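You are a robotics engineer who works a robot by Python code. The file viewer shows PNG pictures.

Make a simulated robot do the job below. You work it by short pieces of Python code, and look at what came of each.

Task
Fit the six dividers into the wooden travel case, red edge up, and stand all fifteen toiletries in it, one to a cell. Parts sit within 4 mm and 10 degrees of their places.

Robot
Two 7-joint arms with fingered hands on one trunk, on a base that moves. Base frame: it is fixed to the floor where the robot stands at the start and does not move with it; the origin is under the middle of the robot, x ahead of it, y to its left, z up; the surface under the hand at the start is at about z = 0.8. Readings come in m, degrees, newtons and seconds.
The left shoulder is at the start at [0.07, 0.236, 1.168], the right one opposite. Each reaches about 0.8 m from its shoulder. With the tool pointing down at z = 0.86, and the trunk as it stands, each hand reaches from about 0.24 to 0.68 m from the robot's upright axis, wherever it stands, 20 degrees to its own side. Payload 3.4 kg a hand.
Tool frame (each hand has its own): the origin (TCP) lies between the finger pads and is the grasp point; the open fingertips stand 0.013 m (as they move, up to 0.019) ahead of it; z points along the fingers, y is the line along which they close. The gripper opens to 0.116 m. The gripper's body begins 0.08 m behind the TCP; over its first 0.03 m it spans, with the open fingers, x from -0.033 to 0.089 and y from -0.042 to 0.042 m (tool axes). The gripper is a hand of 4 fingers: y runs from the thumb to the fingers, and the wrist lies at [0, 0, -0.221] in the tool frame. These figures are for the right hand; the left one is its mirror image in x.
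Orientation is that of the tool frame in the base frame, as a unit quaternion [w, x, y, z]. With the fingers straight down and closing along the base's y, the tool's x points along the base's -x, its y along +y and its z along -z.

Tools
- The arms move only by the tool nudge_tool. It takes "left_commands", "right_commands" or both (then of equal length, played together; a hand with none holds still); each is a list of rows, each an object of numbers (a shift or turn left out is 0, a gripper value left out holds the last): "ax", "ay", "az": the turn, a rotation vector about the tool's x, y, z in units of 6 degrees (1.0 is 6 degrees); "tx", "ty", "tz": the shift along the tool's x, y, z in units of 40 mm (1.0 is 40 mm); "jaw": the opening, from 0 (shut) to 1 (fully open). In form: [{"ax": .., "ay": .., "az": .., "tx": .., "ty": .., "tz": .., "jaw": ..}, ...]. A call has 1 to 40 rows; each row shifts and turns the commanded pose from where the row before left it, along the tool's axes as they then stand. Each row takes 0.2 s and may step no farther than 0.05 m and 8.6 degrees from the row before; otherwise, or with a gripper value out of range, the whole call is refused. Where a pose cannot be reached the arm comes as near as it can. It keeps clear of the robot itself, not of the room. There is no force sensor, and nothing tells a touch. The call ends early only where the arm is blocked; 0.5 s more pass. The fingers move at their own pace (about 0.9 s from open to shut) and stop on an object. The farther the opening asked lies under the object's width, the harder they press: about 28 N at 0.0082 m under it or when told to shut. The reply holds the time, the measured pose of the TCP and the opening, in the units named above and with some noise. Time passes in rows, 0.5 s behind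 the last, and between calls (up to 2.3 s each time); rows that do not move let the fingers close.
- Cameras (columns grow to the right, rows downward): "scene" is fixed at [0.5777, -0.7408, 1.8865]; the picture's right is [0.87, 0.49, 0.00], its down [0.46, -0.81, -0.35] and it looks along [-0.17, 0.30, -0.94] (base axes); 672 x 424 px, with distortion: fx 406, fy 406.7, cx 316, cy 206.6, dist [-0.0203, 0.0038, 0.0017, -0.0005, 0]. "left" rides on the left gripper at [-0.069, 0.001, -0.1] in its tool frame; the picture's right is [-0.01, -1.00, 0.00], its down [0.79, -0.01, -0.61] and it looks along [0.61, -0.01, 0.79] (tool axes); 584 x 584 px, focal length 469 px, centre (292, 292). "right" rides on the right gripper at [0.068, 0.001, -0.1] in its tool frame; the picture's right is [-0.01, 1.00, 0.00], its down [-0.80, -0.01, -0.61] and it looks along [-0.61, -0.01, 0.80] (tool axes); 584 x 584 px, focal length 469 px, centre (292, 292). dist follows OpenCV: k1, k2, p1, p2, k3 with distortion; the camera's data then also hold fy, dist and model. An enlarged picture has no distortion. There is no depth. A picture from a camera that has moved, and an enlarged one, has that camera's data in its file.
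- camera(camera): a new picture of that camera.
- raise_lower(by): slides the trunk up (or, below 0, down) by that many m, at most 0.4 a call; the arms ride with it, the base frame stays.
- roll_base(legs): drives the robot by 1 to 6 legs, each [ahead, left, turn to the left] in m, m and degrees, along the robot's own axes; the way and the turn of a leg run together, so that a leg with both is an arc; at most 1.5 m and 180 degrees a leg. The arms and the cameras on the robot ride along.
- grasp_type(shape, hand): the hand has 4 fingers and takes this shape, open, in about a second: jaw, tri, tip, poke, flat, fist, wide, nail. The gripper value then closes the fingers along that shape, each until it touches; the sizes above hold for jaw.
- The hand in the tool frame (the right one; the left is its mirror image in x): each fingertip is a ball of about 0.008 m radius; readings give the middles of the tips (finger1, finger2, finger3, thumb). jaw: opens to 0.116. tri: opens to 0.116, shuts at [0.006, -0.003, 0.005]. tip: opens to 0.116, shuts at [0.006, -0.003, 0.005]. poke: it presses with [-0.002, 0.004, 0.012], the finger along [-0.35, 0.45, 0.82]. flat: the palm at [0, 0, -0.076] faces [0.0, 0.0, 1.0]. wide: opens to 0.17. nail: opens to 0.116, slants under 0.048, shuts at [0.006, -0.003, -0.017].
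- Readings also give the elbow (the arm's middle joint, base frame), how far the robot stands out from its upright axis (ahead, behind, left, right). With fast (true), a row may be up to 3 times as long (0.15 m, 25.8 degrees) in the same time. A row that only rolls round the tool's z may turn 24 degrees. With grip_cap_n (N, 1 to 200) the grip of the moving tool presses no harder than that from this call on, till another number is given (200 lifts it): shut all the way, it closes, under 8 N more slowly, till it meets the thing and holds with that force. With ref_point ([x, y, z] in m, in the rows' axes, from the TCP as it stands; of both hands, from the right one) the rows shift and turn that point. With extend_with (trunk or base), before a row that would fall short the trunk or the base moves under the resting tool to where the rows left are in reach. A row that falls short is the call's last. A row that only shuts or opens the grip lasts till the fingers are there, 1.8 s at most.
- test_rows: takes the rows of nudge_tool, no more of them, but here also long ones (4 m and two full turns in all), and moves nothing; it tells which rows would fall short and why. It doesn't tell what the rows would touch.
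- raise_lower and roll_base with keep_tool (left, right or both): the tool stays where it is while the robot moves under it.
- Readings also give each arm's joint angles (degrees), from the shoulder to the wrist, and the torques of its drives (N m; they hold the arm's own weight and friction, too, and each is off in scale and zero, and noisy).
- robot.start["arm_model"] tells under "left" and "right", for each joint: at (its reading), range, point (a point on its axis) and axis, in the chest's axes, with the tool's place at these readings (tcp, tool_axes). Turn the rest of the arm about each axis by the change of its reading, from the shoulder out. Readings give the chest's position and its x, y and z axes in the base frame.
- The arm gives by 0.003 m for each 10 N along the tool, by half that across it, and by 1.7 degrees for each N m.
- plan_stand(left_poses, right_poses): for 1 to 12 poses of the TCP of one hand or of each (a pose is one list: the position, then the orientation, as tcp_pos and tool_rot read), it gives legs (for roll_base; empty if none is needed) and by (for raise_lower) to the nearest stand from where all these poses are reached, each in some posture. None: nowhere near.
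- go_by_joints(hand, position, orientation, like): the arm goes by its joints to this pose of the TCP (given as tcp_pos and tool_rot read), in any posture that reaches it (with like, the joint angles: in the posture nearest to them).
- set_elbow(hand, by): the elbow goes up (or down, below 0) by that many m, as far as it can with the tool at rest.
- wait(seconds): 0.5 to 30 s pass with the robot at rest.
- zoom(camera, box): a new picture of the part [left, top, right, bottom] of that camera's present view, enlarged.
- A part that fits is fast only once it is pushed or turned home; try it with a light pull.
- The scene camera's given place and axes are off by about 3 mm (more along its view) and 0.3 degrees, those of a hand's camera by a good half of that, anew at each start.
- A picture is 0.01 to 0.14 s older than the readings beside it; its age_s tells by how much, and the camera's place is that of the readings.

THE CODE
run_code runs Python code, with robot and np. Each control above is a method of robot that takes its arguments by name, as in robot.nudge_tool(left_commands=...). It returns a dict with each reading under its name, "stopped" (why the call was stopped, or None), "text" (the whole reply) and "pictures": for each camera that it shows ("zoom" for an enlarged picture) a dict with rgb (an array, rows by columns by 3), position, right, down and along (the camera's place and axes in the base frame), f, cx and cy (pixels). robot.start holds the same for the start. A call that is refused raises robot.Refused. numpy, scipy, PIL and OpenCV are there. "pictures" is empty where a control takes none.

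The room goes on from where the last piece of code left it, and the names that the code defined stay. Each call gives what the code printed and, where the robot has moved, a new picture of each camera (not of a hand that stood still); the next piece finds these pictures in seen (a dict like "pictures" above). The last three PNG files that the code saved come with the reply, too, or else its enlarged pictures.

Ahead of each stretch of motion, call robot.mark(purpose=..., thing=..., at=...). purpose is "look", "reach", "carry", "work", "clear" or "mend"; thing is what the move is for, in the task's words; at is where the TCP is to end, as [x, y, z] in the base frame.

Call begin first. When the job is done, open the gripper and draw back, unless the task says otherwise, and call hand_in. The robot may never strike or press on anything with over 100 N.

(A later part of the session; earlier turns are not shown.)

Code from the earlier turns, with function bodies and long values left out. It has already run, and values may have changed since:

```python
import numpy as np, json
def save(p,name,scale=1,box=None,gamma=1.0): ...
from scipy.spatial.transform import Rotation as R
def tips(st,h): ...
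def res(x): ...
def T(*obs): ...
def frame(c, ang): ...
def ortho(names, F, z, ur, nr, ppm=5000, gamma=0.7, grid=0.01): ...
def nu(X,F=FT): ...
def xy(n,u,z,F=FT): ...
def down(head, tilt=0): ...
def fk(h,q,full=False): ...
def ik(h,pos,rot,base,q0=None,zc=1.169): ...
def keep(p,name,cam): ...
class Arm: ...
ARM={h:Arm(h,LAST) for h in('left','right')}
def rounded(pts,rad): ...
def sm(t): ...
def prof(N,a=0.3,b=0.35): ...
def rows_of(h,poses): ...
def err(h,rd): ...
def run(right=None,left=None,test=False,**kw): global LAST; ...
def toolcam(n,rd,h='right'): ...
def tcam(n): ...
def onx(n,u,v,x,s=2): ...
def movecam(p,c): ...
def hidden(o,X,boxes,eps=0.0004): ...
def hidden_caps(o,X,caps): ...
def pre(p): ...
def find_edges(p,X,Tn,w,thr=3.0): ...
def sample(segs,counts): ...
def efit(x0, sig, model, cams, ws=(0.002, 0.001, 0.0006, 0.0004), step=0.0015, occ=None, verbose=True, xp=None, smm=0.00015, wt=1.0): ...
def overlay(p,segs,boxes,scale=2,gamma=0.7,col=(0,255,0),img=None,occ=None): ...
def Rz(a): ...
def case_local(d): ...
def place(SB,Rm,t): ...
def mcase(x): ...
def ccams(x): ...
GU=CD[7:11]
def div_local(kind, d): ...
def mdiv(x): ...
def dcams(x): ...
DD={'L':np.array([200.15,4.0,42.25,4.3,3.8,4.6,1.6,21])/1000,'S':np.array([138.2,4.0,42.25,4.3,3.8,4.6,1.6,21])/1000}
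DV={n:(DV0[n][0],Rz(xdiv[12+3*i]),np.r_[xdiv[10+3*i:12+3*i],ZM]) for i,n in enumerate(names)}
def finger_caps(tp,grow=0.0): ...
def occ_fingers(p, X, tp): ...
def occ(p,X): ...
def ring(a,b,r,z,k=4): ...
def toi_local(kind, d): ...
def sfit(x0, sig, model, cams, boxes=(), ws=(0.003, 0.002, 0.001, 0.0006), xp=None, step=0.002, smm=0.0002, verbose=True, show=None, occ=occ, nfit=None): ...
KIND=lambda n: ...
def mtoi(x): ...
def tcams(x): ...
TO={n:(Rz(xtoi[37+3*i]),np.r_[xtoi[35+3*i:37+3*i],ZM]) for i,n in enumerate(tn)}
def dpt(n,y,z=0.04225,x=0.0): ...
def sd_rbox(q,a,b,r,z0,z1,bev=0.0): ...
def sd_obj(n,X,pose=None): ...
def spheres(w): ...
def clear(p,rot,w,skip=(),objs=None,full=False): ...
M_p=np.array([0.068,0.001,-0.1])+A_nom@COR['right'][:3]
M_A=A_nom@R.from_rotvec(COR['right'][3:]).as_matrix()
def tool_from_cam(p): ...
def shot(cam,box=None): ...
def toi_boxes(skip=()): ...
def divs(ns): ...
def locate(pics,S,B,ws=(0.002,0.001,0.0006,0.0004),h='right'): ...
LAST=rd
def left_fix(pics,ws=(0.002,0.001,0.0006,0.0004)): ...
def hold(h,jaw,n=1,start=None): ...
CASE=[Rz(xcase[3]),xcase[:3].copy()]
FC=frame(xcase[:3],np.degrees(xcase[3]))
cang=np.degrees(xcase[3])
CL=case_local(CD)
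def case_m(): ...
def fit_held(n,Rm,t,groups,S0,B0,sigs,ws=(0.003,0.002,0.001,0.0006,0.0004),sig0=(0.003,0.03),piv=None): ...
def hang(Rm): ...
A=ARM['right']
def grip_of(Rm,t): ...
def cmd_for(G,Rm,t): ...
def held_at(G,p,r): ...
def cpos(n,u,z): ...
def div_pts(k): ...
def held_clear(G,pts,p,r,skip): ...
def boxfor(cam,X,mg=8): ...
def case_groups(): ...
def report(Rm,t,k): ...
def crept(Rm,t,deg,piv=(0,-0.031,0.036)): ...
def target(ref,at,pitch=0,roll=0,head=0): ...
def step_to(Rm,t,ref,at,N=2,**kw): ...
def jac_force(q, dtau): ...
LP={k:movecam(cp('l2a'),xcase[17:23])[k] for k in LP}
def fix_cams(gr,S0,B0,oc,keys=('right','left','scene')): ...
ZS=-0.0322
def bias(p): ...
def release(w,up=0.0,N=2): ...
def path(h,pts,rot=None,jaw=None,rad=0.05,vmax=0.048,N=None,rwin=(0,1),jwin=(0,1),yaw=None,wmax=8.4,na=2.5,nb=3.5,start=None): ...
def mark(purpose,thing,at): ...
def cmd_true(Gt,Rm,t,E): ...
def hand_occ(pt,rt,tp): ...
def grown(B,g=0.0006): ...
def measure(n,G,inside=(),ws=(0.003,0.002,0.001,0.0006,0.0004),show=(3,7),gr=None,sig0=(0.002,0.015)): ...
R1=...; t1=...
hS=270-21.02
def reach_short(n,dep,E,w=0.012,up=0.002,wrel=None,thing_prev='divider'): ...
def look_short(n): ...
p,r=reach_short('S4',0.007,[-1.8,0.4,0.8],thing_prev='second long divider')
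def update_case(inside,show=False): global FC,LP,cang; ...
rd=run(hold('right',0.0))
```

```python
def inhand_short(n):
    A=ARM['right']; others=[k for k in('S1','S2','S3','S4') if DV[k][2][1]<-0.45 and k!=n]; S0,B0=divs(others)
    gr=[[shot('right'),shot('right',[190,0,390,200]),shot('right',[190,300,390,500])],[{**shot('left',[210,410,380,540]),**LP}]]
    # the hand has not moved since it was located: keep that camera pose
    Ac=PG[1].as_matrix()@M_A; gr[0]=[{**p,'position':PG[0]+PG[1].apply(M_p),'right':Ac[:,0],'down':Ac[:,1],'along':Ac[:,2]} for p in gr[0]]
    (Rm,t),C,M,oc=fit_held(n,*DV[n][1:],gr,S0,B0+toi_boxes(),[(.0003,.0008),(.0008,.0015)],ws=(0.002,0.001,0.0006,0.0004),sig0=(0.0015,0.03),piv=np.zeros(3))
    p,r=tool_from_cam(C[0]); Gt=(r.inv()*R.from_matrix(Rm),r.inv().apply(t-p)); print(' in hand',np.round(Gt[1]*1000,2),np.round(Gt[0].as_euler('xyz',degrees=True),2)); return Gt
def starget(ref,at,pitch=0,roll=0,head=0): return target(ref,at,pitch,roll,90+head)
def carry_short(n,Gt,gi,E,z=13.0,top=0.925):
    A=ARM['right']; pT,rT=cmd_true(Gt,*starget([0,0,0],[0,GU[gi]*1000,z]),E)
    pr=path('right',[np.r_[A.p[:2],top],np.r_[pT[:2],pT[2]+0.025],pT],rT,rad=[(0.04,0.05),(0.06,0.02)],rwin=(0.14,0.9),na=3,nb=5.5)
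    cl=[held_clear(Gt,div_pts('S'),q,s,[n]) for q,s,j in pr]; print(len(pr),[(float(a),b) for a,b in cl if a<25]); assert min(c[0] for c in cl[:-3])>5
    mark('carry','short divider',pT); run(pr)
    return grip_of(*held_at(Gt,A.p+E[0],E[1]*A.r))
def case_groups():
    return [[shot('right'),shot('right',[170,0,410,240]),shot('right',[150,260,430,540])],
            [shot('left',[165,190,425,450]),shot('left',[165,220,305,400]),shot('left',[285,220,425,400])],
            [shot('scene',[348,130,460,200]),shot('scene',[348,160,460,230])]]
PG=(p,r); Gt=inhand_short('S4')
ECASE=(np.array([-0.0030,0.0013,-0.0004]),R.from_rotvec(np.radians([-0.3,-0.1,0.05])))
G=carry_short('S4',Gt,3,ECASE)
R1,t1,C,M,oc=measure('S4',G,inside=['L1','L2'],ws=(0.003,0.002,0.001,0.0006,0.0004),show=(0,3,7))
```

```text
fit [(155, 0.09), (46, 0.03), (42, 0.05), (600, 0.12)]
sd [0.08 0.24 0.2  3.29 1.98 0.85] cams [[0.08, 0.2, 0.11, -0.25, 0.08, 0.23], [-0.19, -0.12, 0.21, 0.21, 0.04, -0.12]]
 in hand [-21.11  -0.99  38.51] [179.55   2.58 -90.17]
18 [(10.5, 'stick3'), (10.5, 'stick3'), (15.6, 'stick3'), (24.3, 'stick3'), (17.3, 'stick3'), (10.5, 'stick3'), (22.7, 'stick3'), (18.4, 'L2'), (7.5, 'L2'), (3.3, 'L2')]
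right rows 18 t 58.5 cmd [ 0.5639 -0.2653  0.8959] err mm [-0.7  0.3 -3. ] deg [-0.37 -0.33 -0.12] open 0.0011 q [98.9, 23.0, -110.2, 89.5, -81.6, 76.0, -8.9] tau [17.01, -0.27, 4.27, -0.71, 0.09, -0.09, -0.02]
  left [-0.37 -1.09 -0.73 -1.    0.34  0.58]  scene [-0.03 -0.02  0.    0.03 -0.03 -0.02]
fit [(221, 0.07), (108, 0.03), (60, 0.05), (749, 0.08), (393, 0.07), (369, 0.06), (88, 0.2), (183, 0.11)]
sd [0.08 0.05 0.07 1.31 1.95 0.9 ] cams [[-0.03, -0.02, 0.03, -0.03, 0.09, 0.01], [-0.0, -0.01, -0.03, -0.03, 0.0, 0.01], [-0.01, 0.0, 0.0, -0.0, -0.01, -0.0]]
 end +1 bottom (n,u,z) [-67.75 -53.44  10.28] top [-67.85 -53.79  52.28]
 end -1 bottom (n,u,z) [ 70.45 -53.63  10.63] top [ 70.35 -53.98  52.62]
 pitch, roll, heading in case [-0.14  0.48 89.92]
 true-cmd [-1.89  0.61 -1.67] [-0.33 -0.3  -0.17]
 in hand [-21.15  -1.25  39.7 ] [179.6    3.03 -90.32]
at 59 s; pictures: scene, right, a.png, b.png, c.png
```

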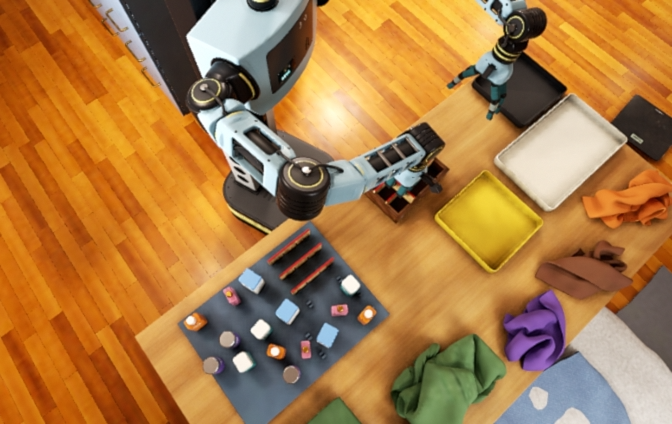

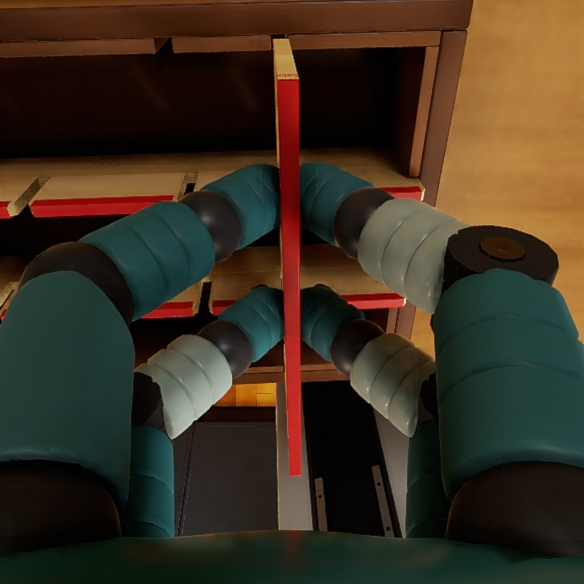

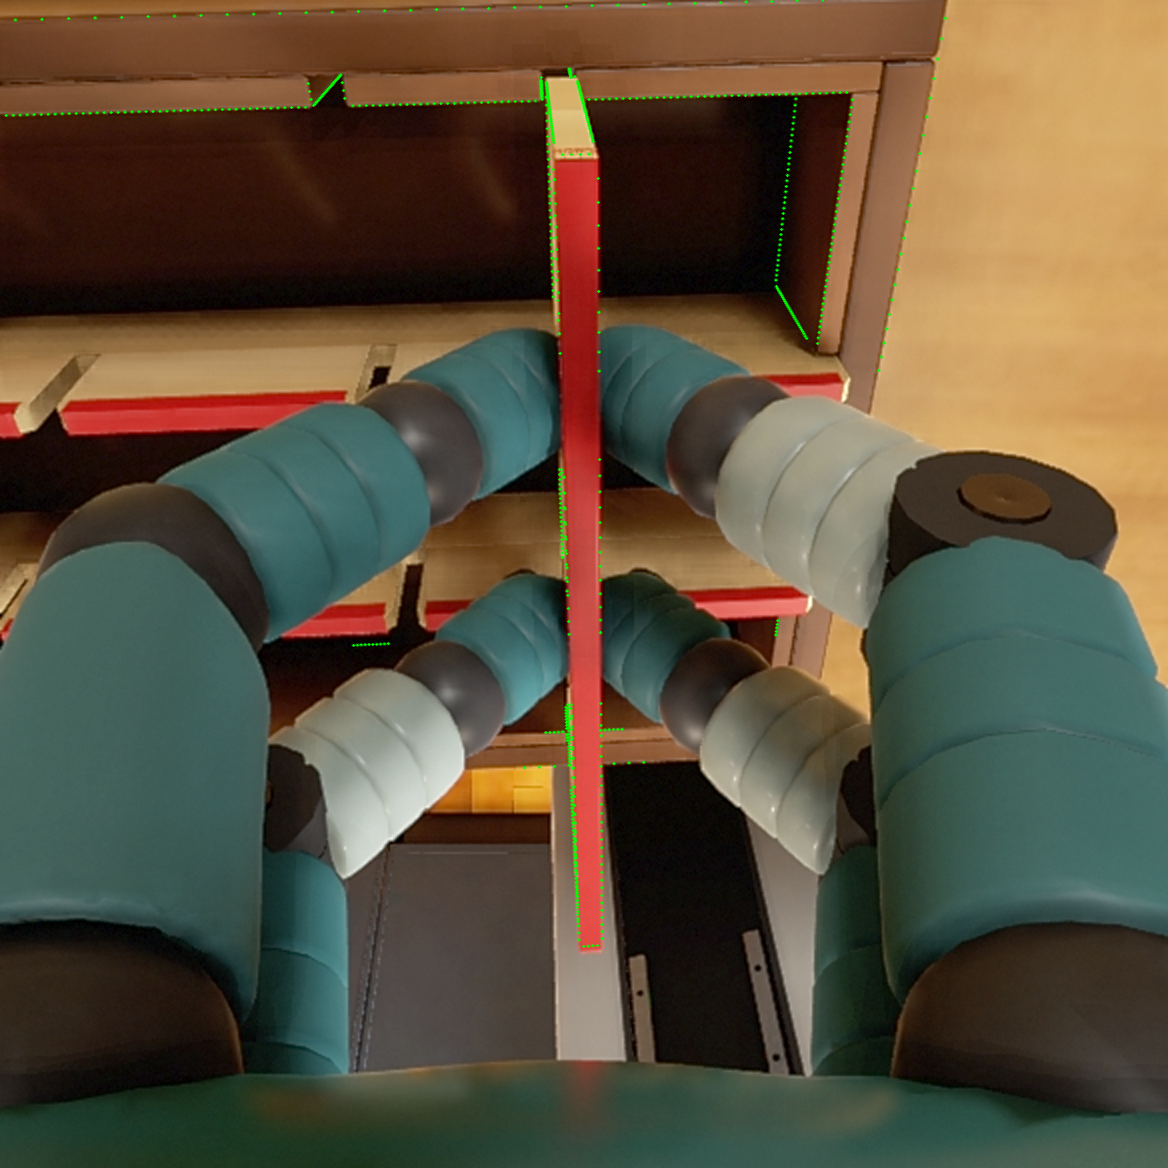

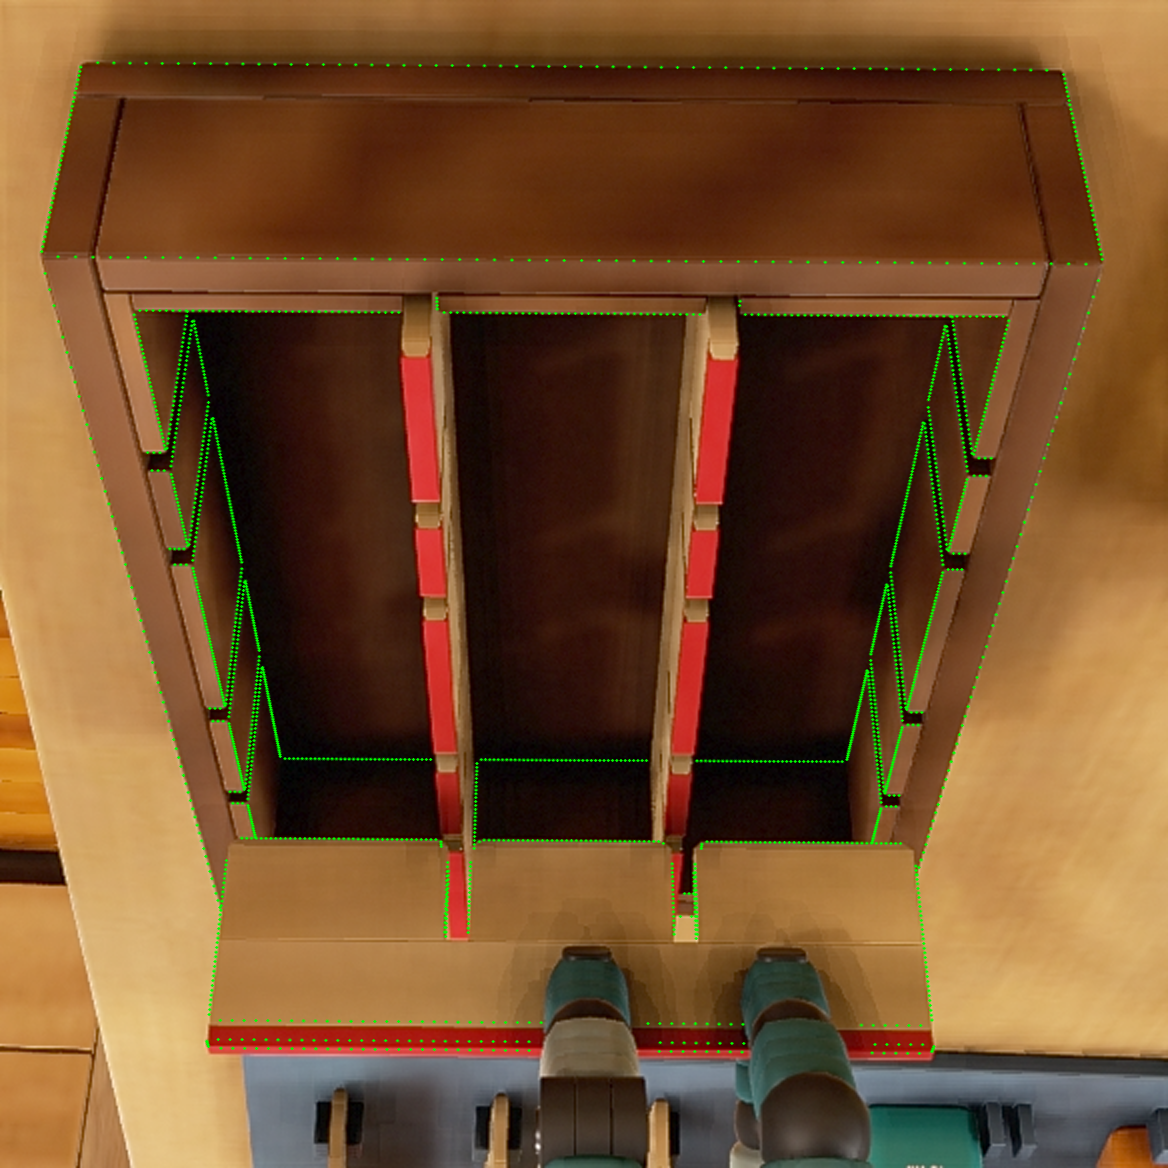

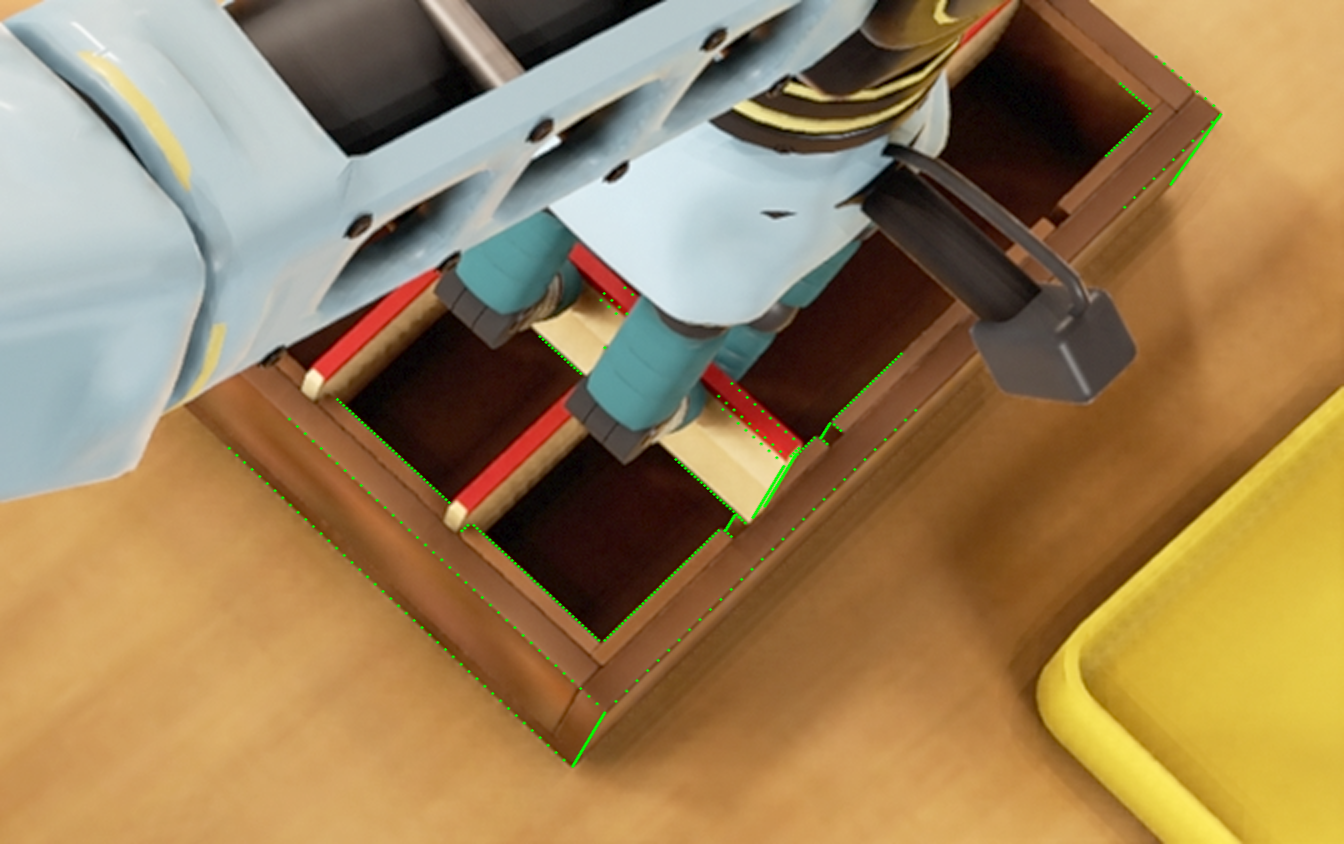

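```python
za=shot('left',[200,350,290,440]); zb=shot('right',[250,10,330,90]); zc=shot('left',[300,350,390,440])
za={**za,**{k:C[3][k] for k in LP}}; zb={**zb,**{k:C[0][k] for k in LP}}; zc={**zc,**{k:C[3][k] for k in LP}}
save(overlay(za,*M,occ=oc),'a'); save(overlay(zb,*M,occ=oc),'b')
```

```text
at 59 s; pictures: a.png, b.png
```

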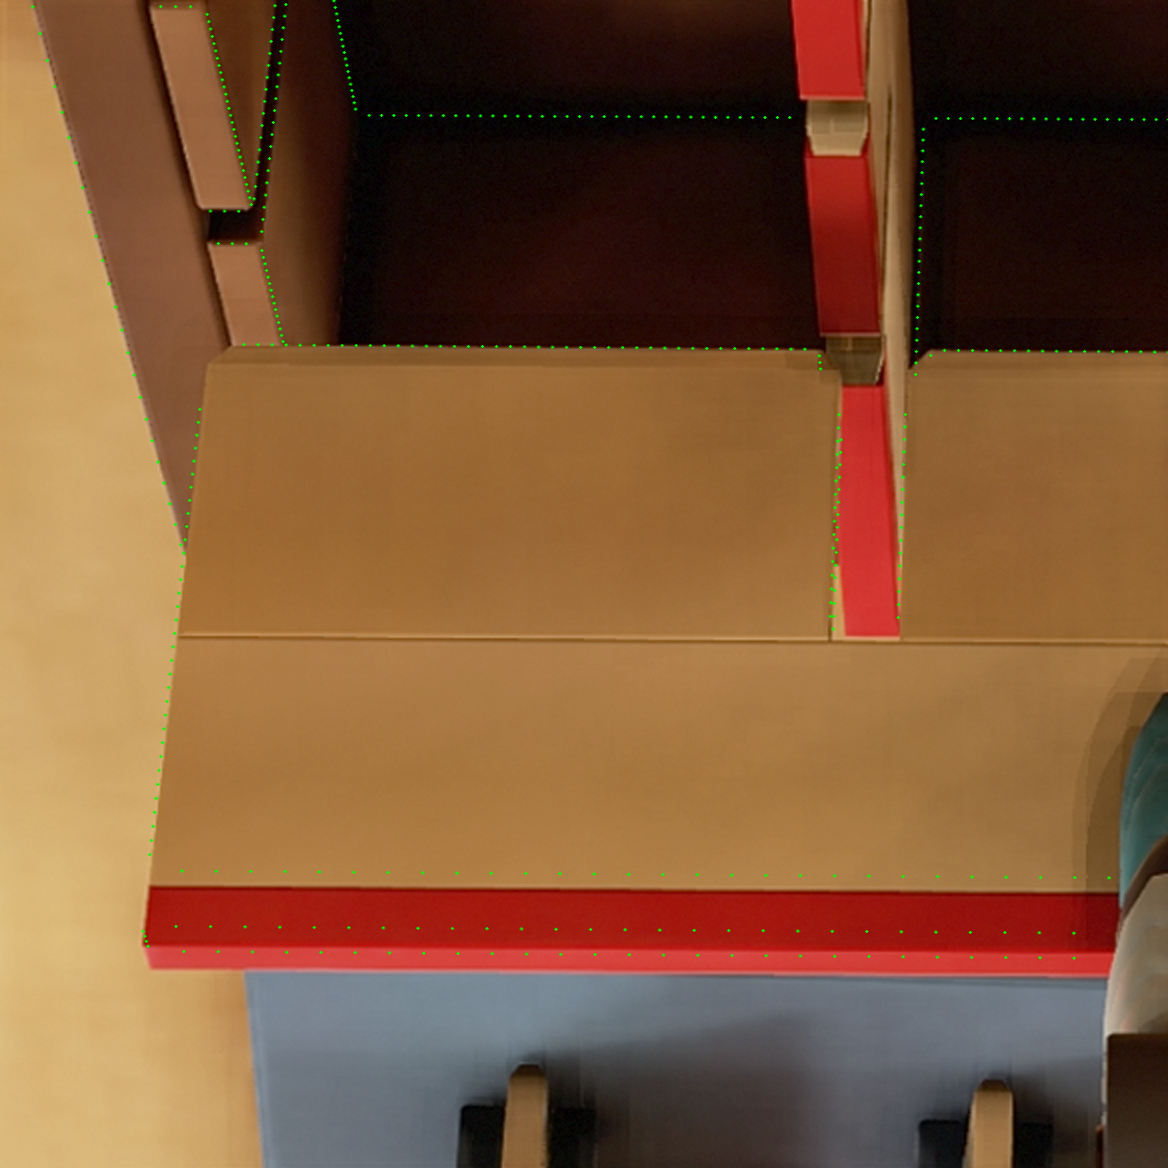

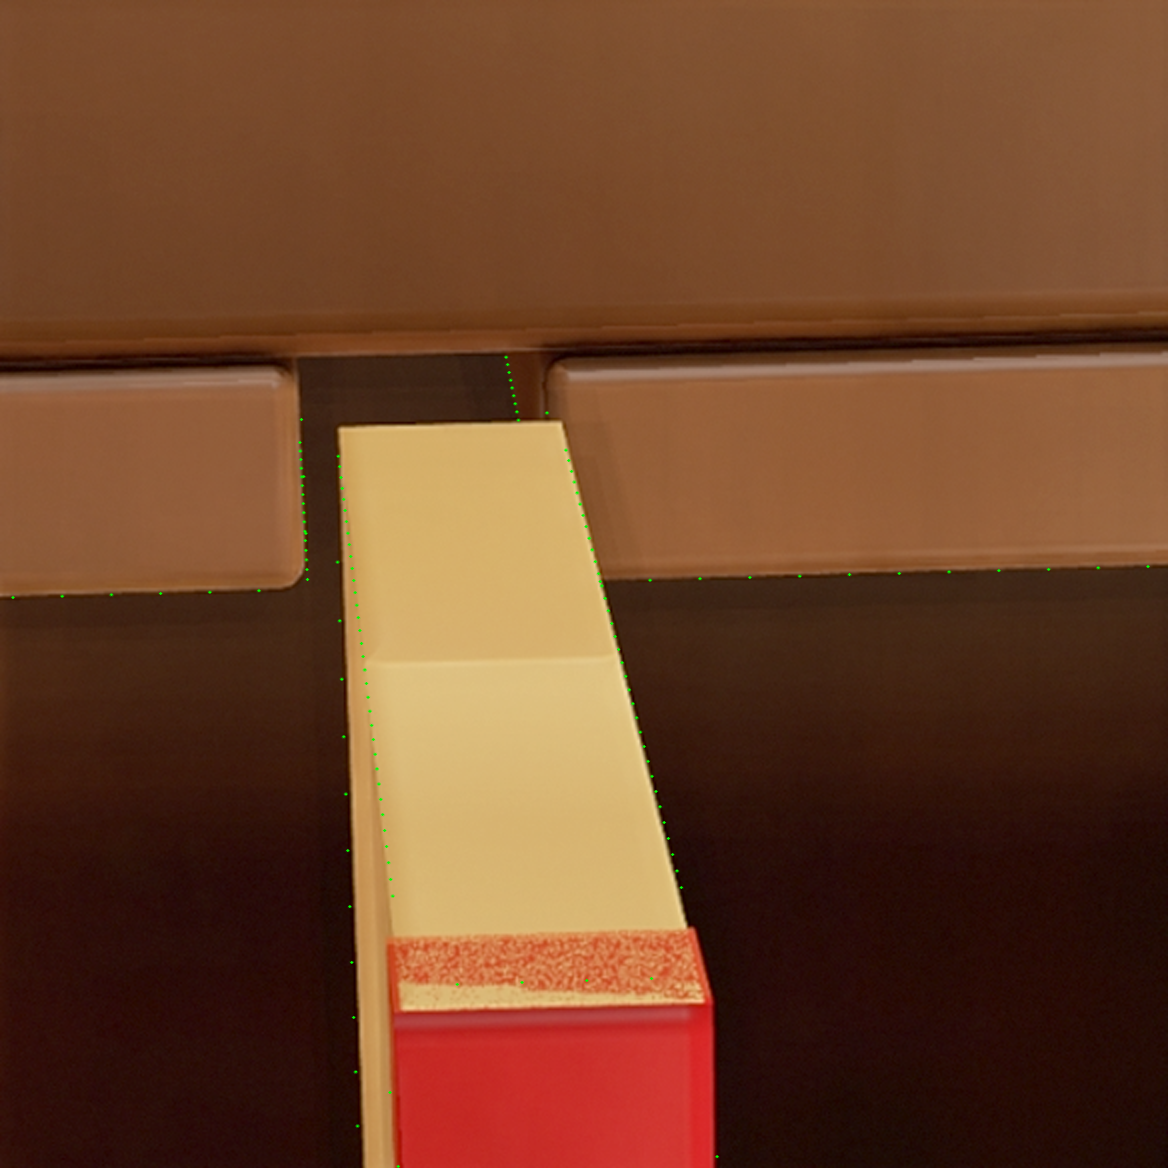

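```python
_div_local=div_local
TB=[0.0007,0.0018]
def div_local(kind,d,tb=None):
    if kind=='L': return _div_local(kind,d)
    tb,tz=TB if tb is None else tb
    L,t,H,rt,rh,sw,ch,sd=d; S=[];B=[]; h=t/2; r=rt/2; a=L/2
    def box(x0,x1,y0,y1,z0,z1): B.append((np.array([x0+x1,y0+y1,z0+z1])/2,np.abs([x1-x0,y1-y0,z1-z0])/2))
    e=[a]+[v for g in(0.0225,-0.0225) for v in(g+sw/2,g-sw/2)]+[-a]
    box(-h,h,-a,a,sd,H-rh); box(-r,r,-a,a,H-rh,H)
    for s in(1,-1):
        S+=[[[s*r,-a,H],[s*r,a,H]],[[s*r,-a,H-rh],[s*r,a,H-rh]],[[-r,s*a,H],[r,s*a,H]],[[-h,s*a,tz],[h,s*a,tz]]]
        for y in(a,-a): S.append([[s*h,y,0.003],[s*h,y,H-0.004]])
        for y in e[1:-1]: S+=[[[s*h,y,0.003],[s*h,y,sd]]]
    for i in range(3):
        y1,y0=e[2*i]-ch,e[2*i+1]+ch; box(-h,h,e[2*i+1],e[2*i],tz,sd); box(-h+tb,h-tb,y0,y1,0,tz)
        for s in(1,-1): S+=[[[s*(h-tb),y0,0],[s*(h-tb),y1,0]],[[s*(h-tb),y0,0],[s*h,e[2*i+1],tz]],[[s*(h-tb),y1,0],[s*h,e[2*i],tz]]]
    return np.array(S,float),B
S0,B0=case_m(); B0=B0+grown(divs(['L1','L2'])[1]); CC=list(C)+[za,zb,zc]
def mS(x):
    d=DD['S'].copy(); d[2]=x[6]; d[4]=x[9]; d[6]=x[10]; Rm=R1@R.from_rotvec(x[3:6]).as_matrix(); s,b=place(div_local('S',d,x[7:9]),Rm,t1+R1@x[:3]); return s,b+B0
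x0=np.r_[0,0,0.0008,0,0,0,0.0425,0.0007,0.0018,0.0038,0.0016]
x,sd=efit(x0,[.0005]*3+[.005]*3+[.001,.0004,.0005,.0003,.0004],mS,lambda x:CC,ws=(0.0008,0.0006,0.0004,0.0003),occ=oc)
print(x*1000,sd*1000); save(overlay(za,*mS(x),occ=oc),'a'); save(overlay(zb,*mS(x),occ=oc),'b'); xS=x
```

```text
fit [(82, 0.11), (41, 0.04), (40, 0.05), (176, 0.15), (100, 0.12), (78, 0.11), (19, 0.23), (36, 0.12), (89, 0.1), (32, 0.02), (81, 0.08)]
[-0.02   -0.0402  0.9634 -0.415   1.4531  0.2341 42.5784  1.0867  0.747   4.0317  1.5853] [0.0848 0.0324 0.1807 0.8298 2.372  0.6761 0.1943 0.3474 0.2674 0.116  0.3998]
at 59 s; pictures: a.png, b.png
```

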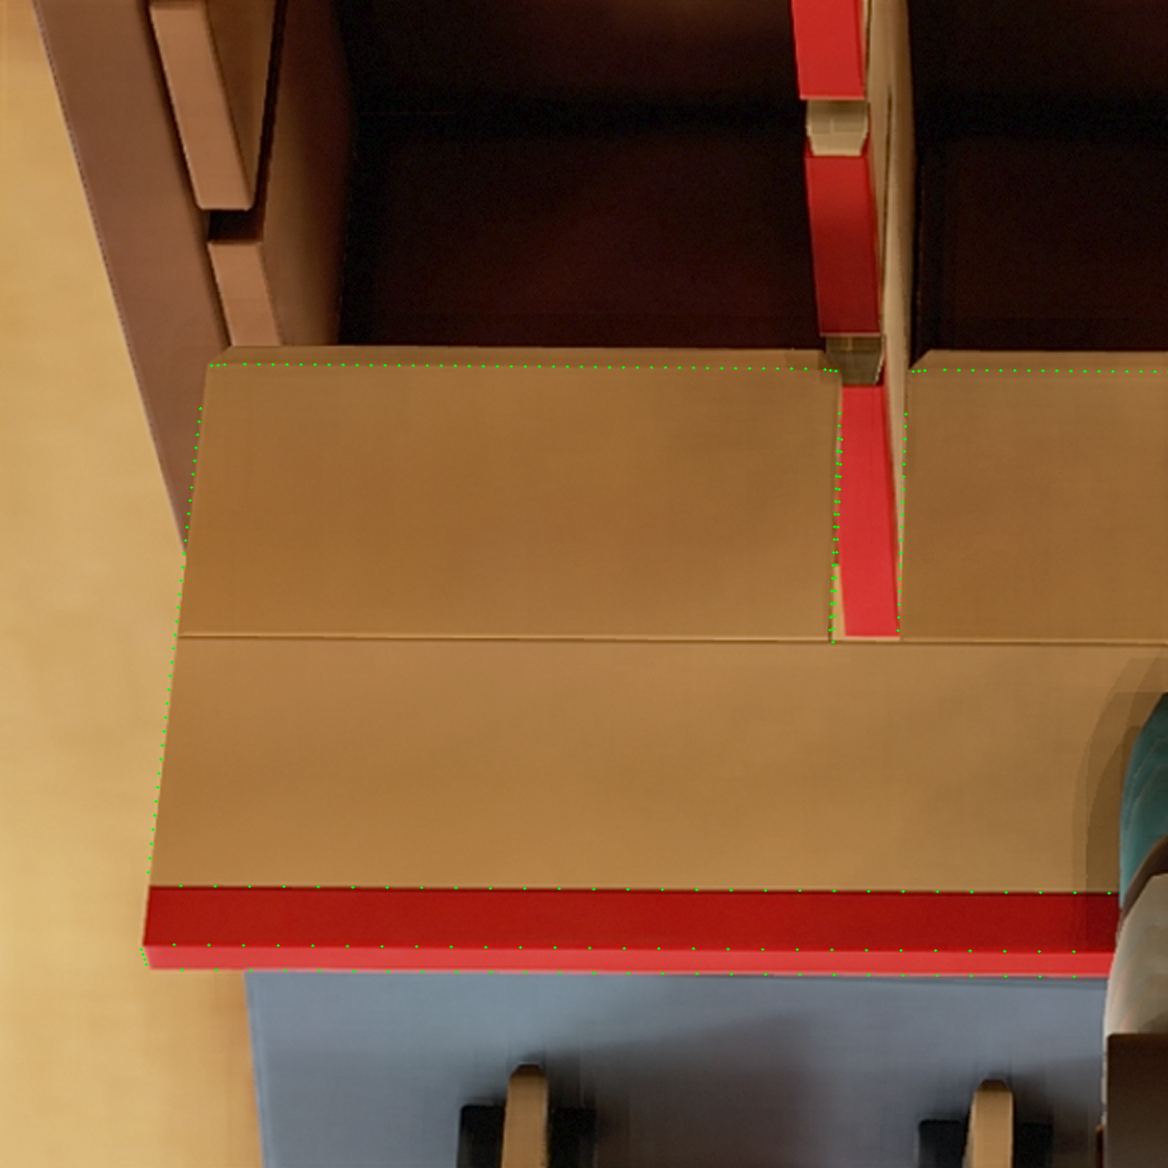

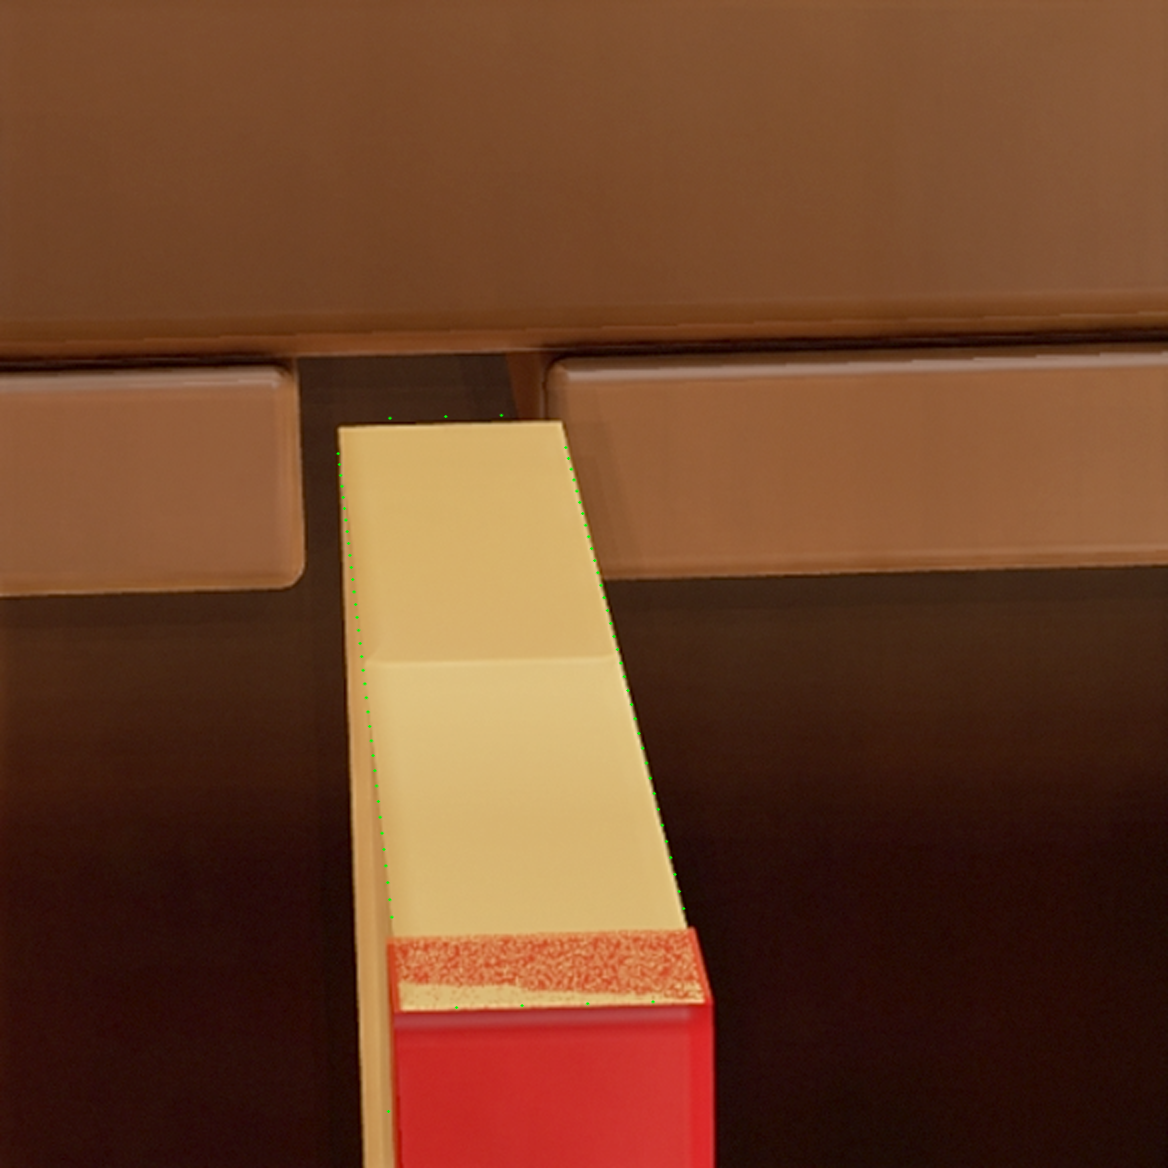

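```python
def div_local(kind,d,tb=0.0007):
    if kind=='L': return _div_local(kind,d)
    tz=0.00045; z0=-0.00135
    L,t,H,rt,rh,sw,ch,sd=d; S=[];B=[]; h=t/2; r=rt/2; a=L/2
    def box(x0,x1,y0,y1,z0,z1): B.append((np.array([x0+x1,y0+y1,z0+z1])/2,np.abs([x1-x0,y1-y0,z1-z0])/2))
    e=[a]+[v for g in(0.0225,-0.0225) for v in(g+sw/2,g-sw/2)]+[-a]
    box(-h,h,-a,a,sd,H-rh); box(-r,r,-a,a,H-rh,H)
    for s in(1,-1):
        S+=[[[s*r,-a,H],[s*r,a,H]],[[s*r,-a,H-rh],[s*r,a,H-rh]],[[-r,s*a,H],[r,s*a,H]]]
        for y in(a,-a): S.append([[s*h,y,0.003],[s*h,y,H-0.004]])
        for y in e[1:-1]: S+=[[[s*h,y,0.003],[s*h,y,sd-0.001]]]
    for i in range(3):
        y1,y0=e[2*i]-ch,e[2*i+1]+ch; box(-h,h,e[2*i+1],e[2*i],tz,sd); box(-h+tb,h-tb,y0,y1,z0,tz)
        for s in(1,-1): S+=[[[s*(h-tb),y0,z0],[s*(h-tb),y1,z0]]]
    return np.array(S,float),B
DD['S'][4]=0.004
R1,t1,C,M,oc=measure('S4',grip_of(R1,t1+[0,0,0.0013]),inside=['L1','L2'],ws=(0.0008,0.0006,0.0004),show=())
def sstep(Rm,t,gi,z,N=3,**kw):
    return step_to(Rm,t,[0,0,0],[0,GU[gi]*1000,z],N=N,head=90,**kw)
mark('work','short divider',A.p-[0,0,0.044])
G=sstep(R1,t1,3,-5,N=5)
R1,t1,C,M,oc=measure('S4',G,inside=['L1','L2'],ws=(0.002,0.0015,0.001,0.0006,0.0004),show=(3,))
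```

```text
left [-0.37 -1.09 -0.74 -1.02  0.34  0.6 ]  scene [-0.03 -0.02  0.    0.03 -0.03 -0.02]
fit [(199, 0.07), (98, 0.03), (54, 0.05), (758, 0.08), (391, 0.08), (363, 0.06), (86, 0.19), (183, 0.09)]
sd [0.08 0.05 0.06 1.23 2.37 0.92] cams [[0.03, -0.04, 0.03, -0.1, -0.04, -0.15], [-0.0, -0.01, -0.02, -0.02, 0.01, 0.01], [-0.0, 0.0, 0.0, 0.0, -0.0, -0.0]]
 end +1 bottom (n,u,z) [-67.71 -53.46  11.29] top [-67.81 -53.82  53.29]
 end -1 bottom (n,u,z) [ 70.49 -53.65  11.63] top [ 70.39 -54.01  53.62]
 pitch, roll, heading in case [-0.14  0.49 89.92]
 true-cmd [-1.9   0.57 -1.68] [-0.31 -0.31 -0.17]
 in hand [-21.12  -1.21  38.69] [179.61   3.02 -90.32]
step [ -1.11   0.78 -16.52] [-0.43  0.28  0.07]
right rows 5 t 60.0 cmd [ 0.5628 -0.2645  0.8794] err mm [-1.4  1.2 -3.1] deg [-0.22 -0.21  0.14] open 0.0011 q [97.1, 22.0, -111.0, 88.3, -82.5, 75.0, -9.3] tau [16.84, -0.83, 4.32, -1.07, 0.01, -0.12, 0.01]
  left [-0.34 -1.47 -0.73 -2.07  0.22  0.67]  scene [-0.04 -0.02  0.01  0.03 -0.05 -0.01]
fit [(199, 0.07), (87, 0.03), (66, 0.05), (731, 0.07), (373, 0.07), (355, 0.06), (84, 0.2), (188, 0.12)]
sd [0.07 0.06 0.06 1.25 2.32 0.9 ] cams [[-0.01, -0.01, -0.02, -0.1, 0.05, -0.2], [-0.0, -0.01, -0.02, -0.02, 0.01, 0.01], [-0.0, -0.0, 0.0, 0.0, -0.0, -0.0]]
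 end +1 bottom (n,u,z) [-69.54 -53.92  -4.41] top [-69.35 -53.77  37.59]
 end -1 bottom (n,u,z) [ 68.65 -53.08  -5.06] top [ 68.85 -52.93  36.94]
 pitch, roll, heading in case [ 0.27 -0.2  90.35]
 true-cmd [-2.12  0.86 -1.53] [-0.21 -0.07  0.2 ]
 in hand [-21.1   -1.09  38.66] [179.62   2.79 -90.3 ]
at 60 s; pictures: scene, right, a.png
```

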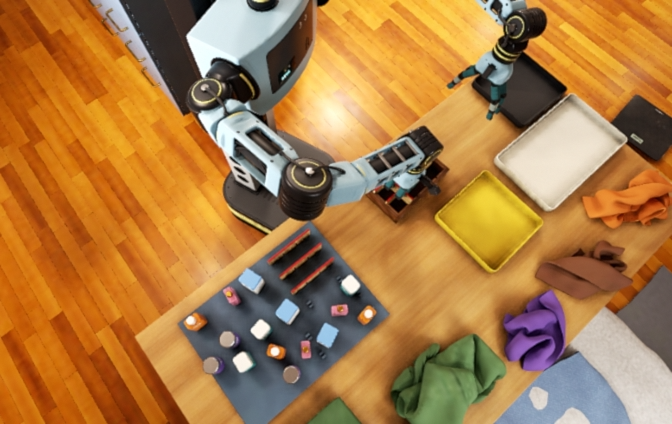

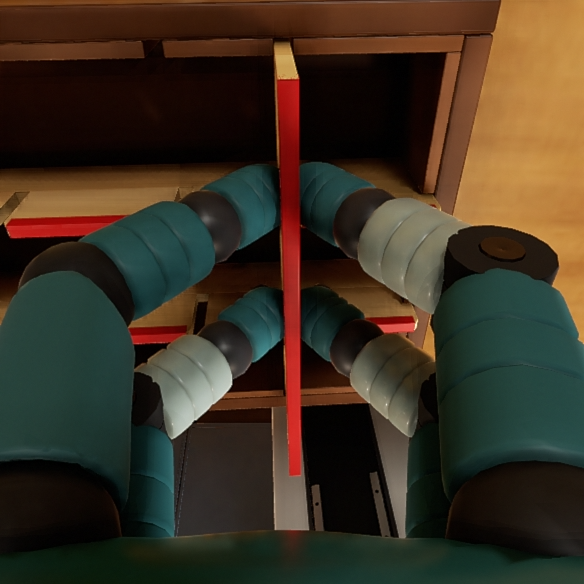

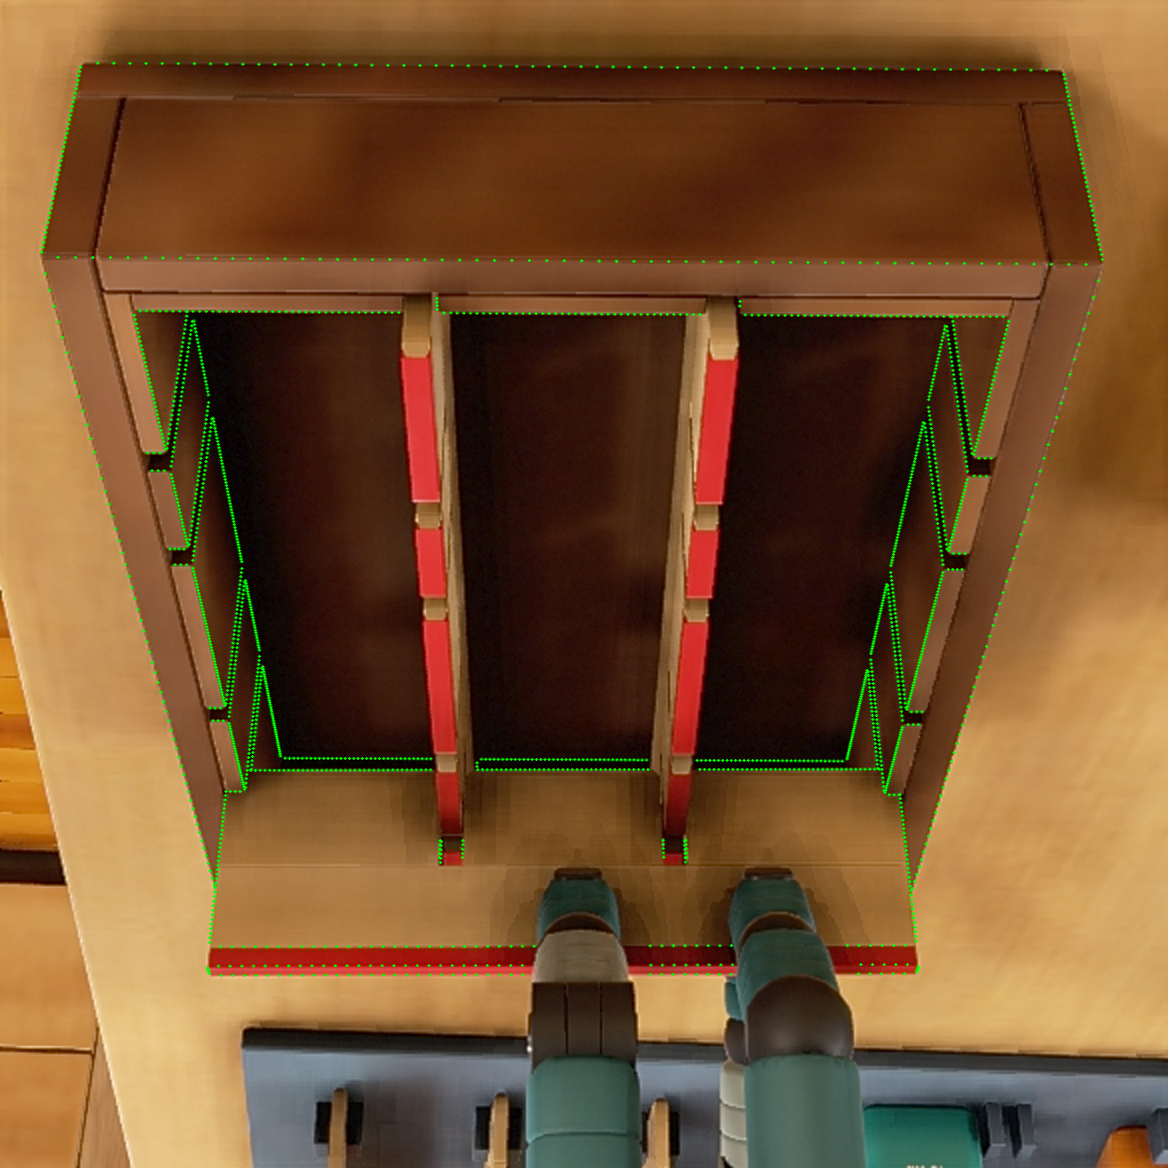

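```python
def seat_short(n,Rm,t,gi,inside,over=3.0,N=6):
    tau0=np.array(LAST['right_joint torques'])
    step_to(Rm,t,[0,0,0],[0.3,GU[gi]*1000,-32.2-over],N=N,head=90)
    print('force on hand',jac_force(LAST['right_joint angles'],np.array(LAST['right_joint torques'])-tau0))
    Rm,t,C,M,oc=measure(n,grip_of(*starget([0,0,0],[0,GU[gi]*1000,-32.0])),inside=inside,ws=(0.0015,0.001,0.0006,0.0004),show=(3,))
    DV[n]=('S',Rm,t); return Rm,t
R1,t1=seat_short('S4',R1,t1,3,['L1','L2'])
```

```text
step [  0.46  -0.43 -30.36] [ 0.12 -0.32 -0.35]
right rows 6 t 61.5 cmd [ 0.5633 -0.2649  0.8491] err mm [-2.6  2.4  0.1] deg [-0.04 -0.18  0.16] open 0.0012 q [94.2, 21.3, -112.4, 87.0, -84.9, 72.0, -8.6] tau [13.2, -1.24, 2.88, -0.78, 0.12, -0.3, -0.01]
force on hand [ 0.1904 -0.9086  6.9495]
  left [-1.13 -0.65 -0.87 -1.04  0.82  1.08]  scene [-0.03 -0.03  0.01  0.04 -0.03 -0.01]
fit [(167, 0.05), (50, 0.04), (64, 0.05), (644, 0.07), (356, 0.08), (313, 0.06), (69, 0.21), (166, 0.1)]
sd [0.07 0.07 0.08 1.4  3.1  1.21] cams [[-0.05, 0.01, -0.03, -0.06, 0.15, -0.25], [-0.01, -0.0, -0.0, -0.01, 0.02, 0.02], [-0.0, -0.0, 0.0, 0.0, -0.0, 0.0]]
 end +1 bottom (n,u,z) [-69.75 -52.82 -32.14] top [-69.74 -53.04   9.86]
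 end -1 bottom (n,u,z) [ 68.45 -53.01 -32.18] top [ 68.46 -53.23   9.82]
 pitch, roll, heading in case [ 0.02  0.3  89.92]
 true-cmd [-2.87  1.39  1.06] [-0.06 -0.19 -0.01]
 in hand [-21.22  -1.18  38.19] [179.7    2.91 -90.44]
at 61 s; pictures: scene, right, a.png
```

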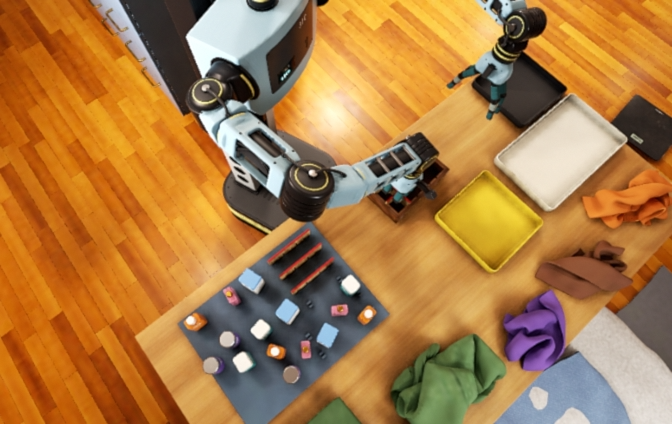

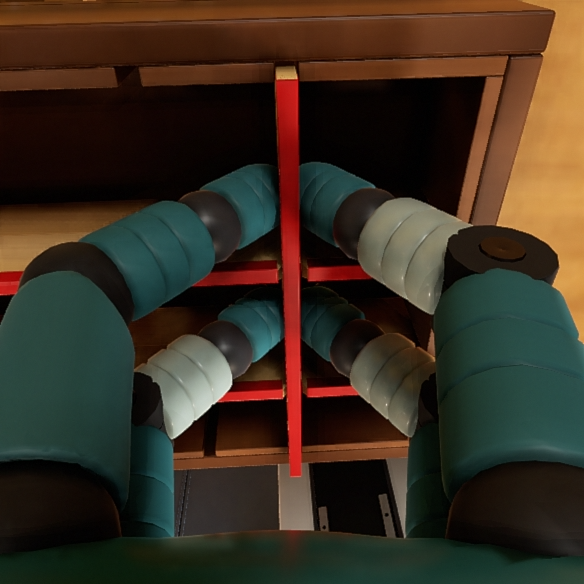

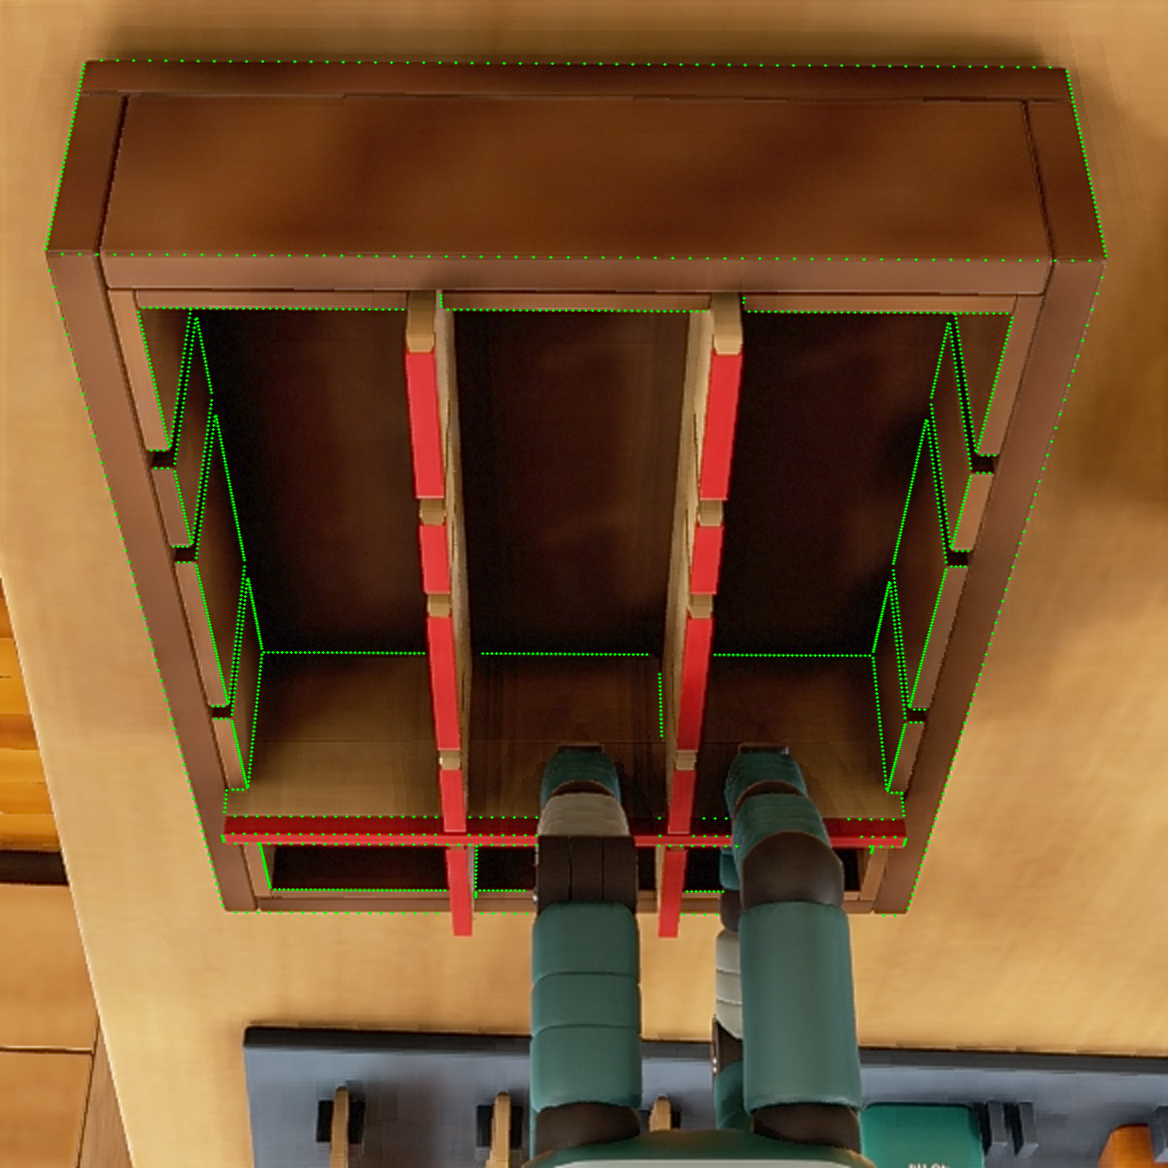

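```python
p,r=reach_short('S3',0.007,[-2.0,1.0,0.3],up=0.0,thing_prev='short divider')
```

```text
18 [3.6, 19.4, 34.5, 38.3, 39.4, 51.1, 70.4, 79.7, 59.3, 45.3, 41.0, 41.1, 40.9, 38.2, 22.4, 6.5, 3.6, 3.8]
right rows 1 t 62.8 cmd [ 0.5633 -0.2649  0.8491] err mm [-0.4  1.4 -2.4] deg [-0.02 -0.07  0.04] open 0.0107 q [94.0, 21.2, -112.5, 86.9, -85.0, 71.8, -8.7] tau [17.51, -0.75, 4.38, -0.47, 0.1, -0.05, 0.07]
right rows 18 t 67.5 cmd [ 0.4659 -0.6009  0.8495] err mm [-0.3 -0.4 -0.8] deg [-0.24 -0.11  0.09] open 0.0108 q [103.9, 87.4, -121.9, 111.4, -96.3, 72.9, 45.9] tau [6.94, -2.68, 4.51, 0.82, 0.02, -0.11, 0.06]
fit [(97, 0.06), (27, 0.03), (40, 0.04)]
cam corr [ 0.48  0.26 -0.4   0.23  0.97  1.09] true-cmd mm [-0.77 -1.31 -0.29] deg [-0.09 -0.18  0.09]
TCP in divider axes [  1.9762 -24.2142  39.6081] clear {'S3': 0.8, 'S2': 18.3, 'buds2': 25.4, 'stick3': 40.6}
at 67 s; pictures: scene, right, a.png
```

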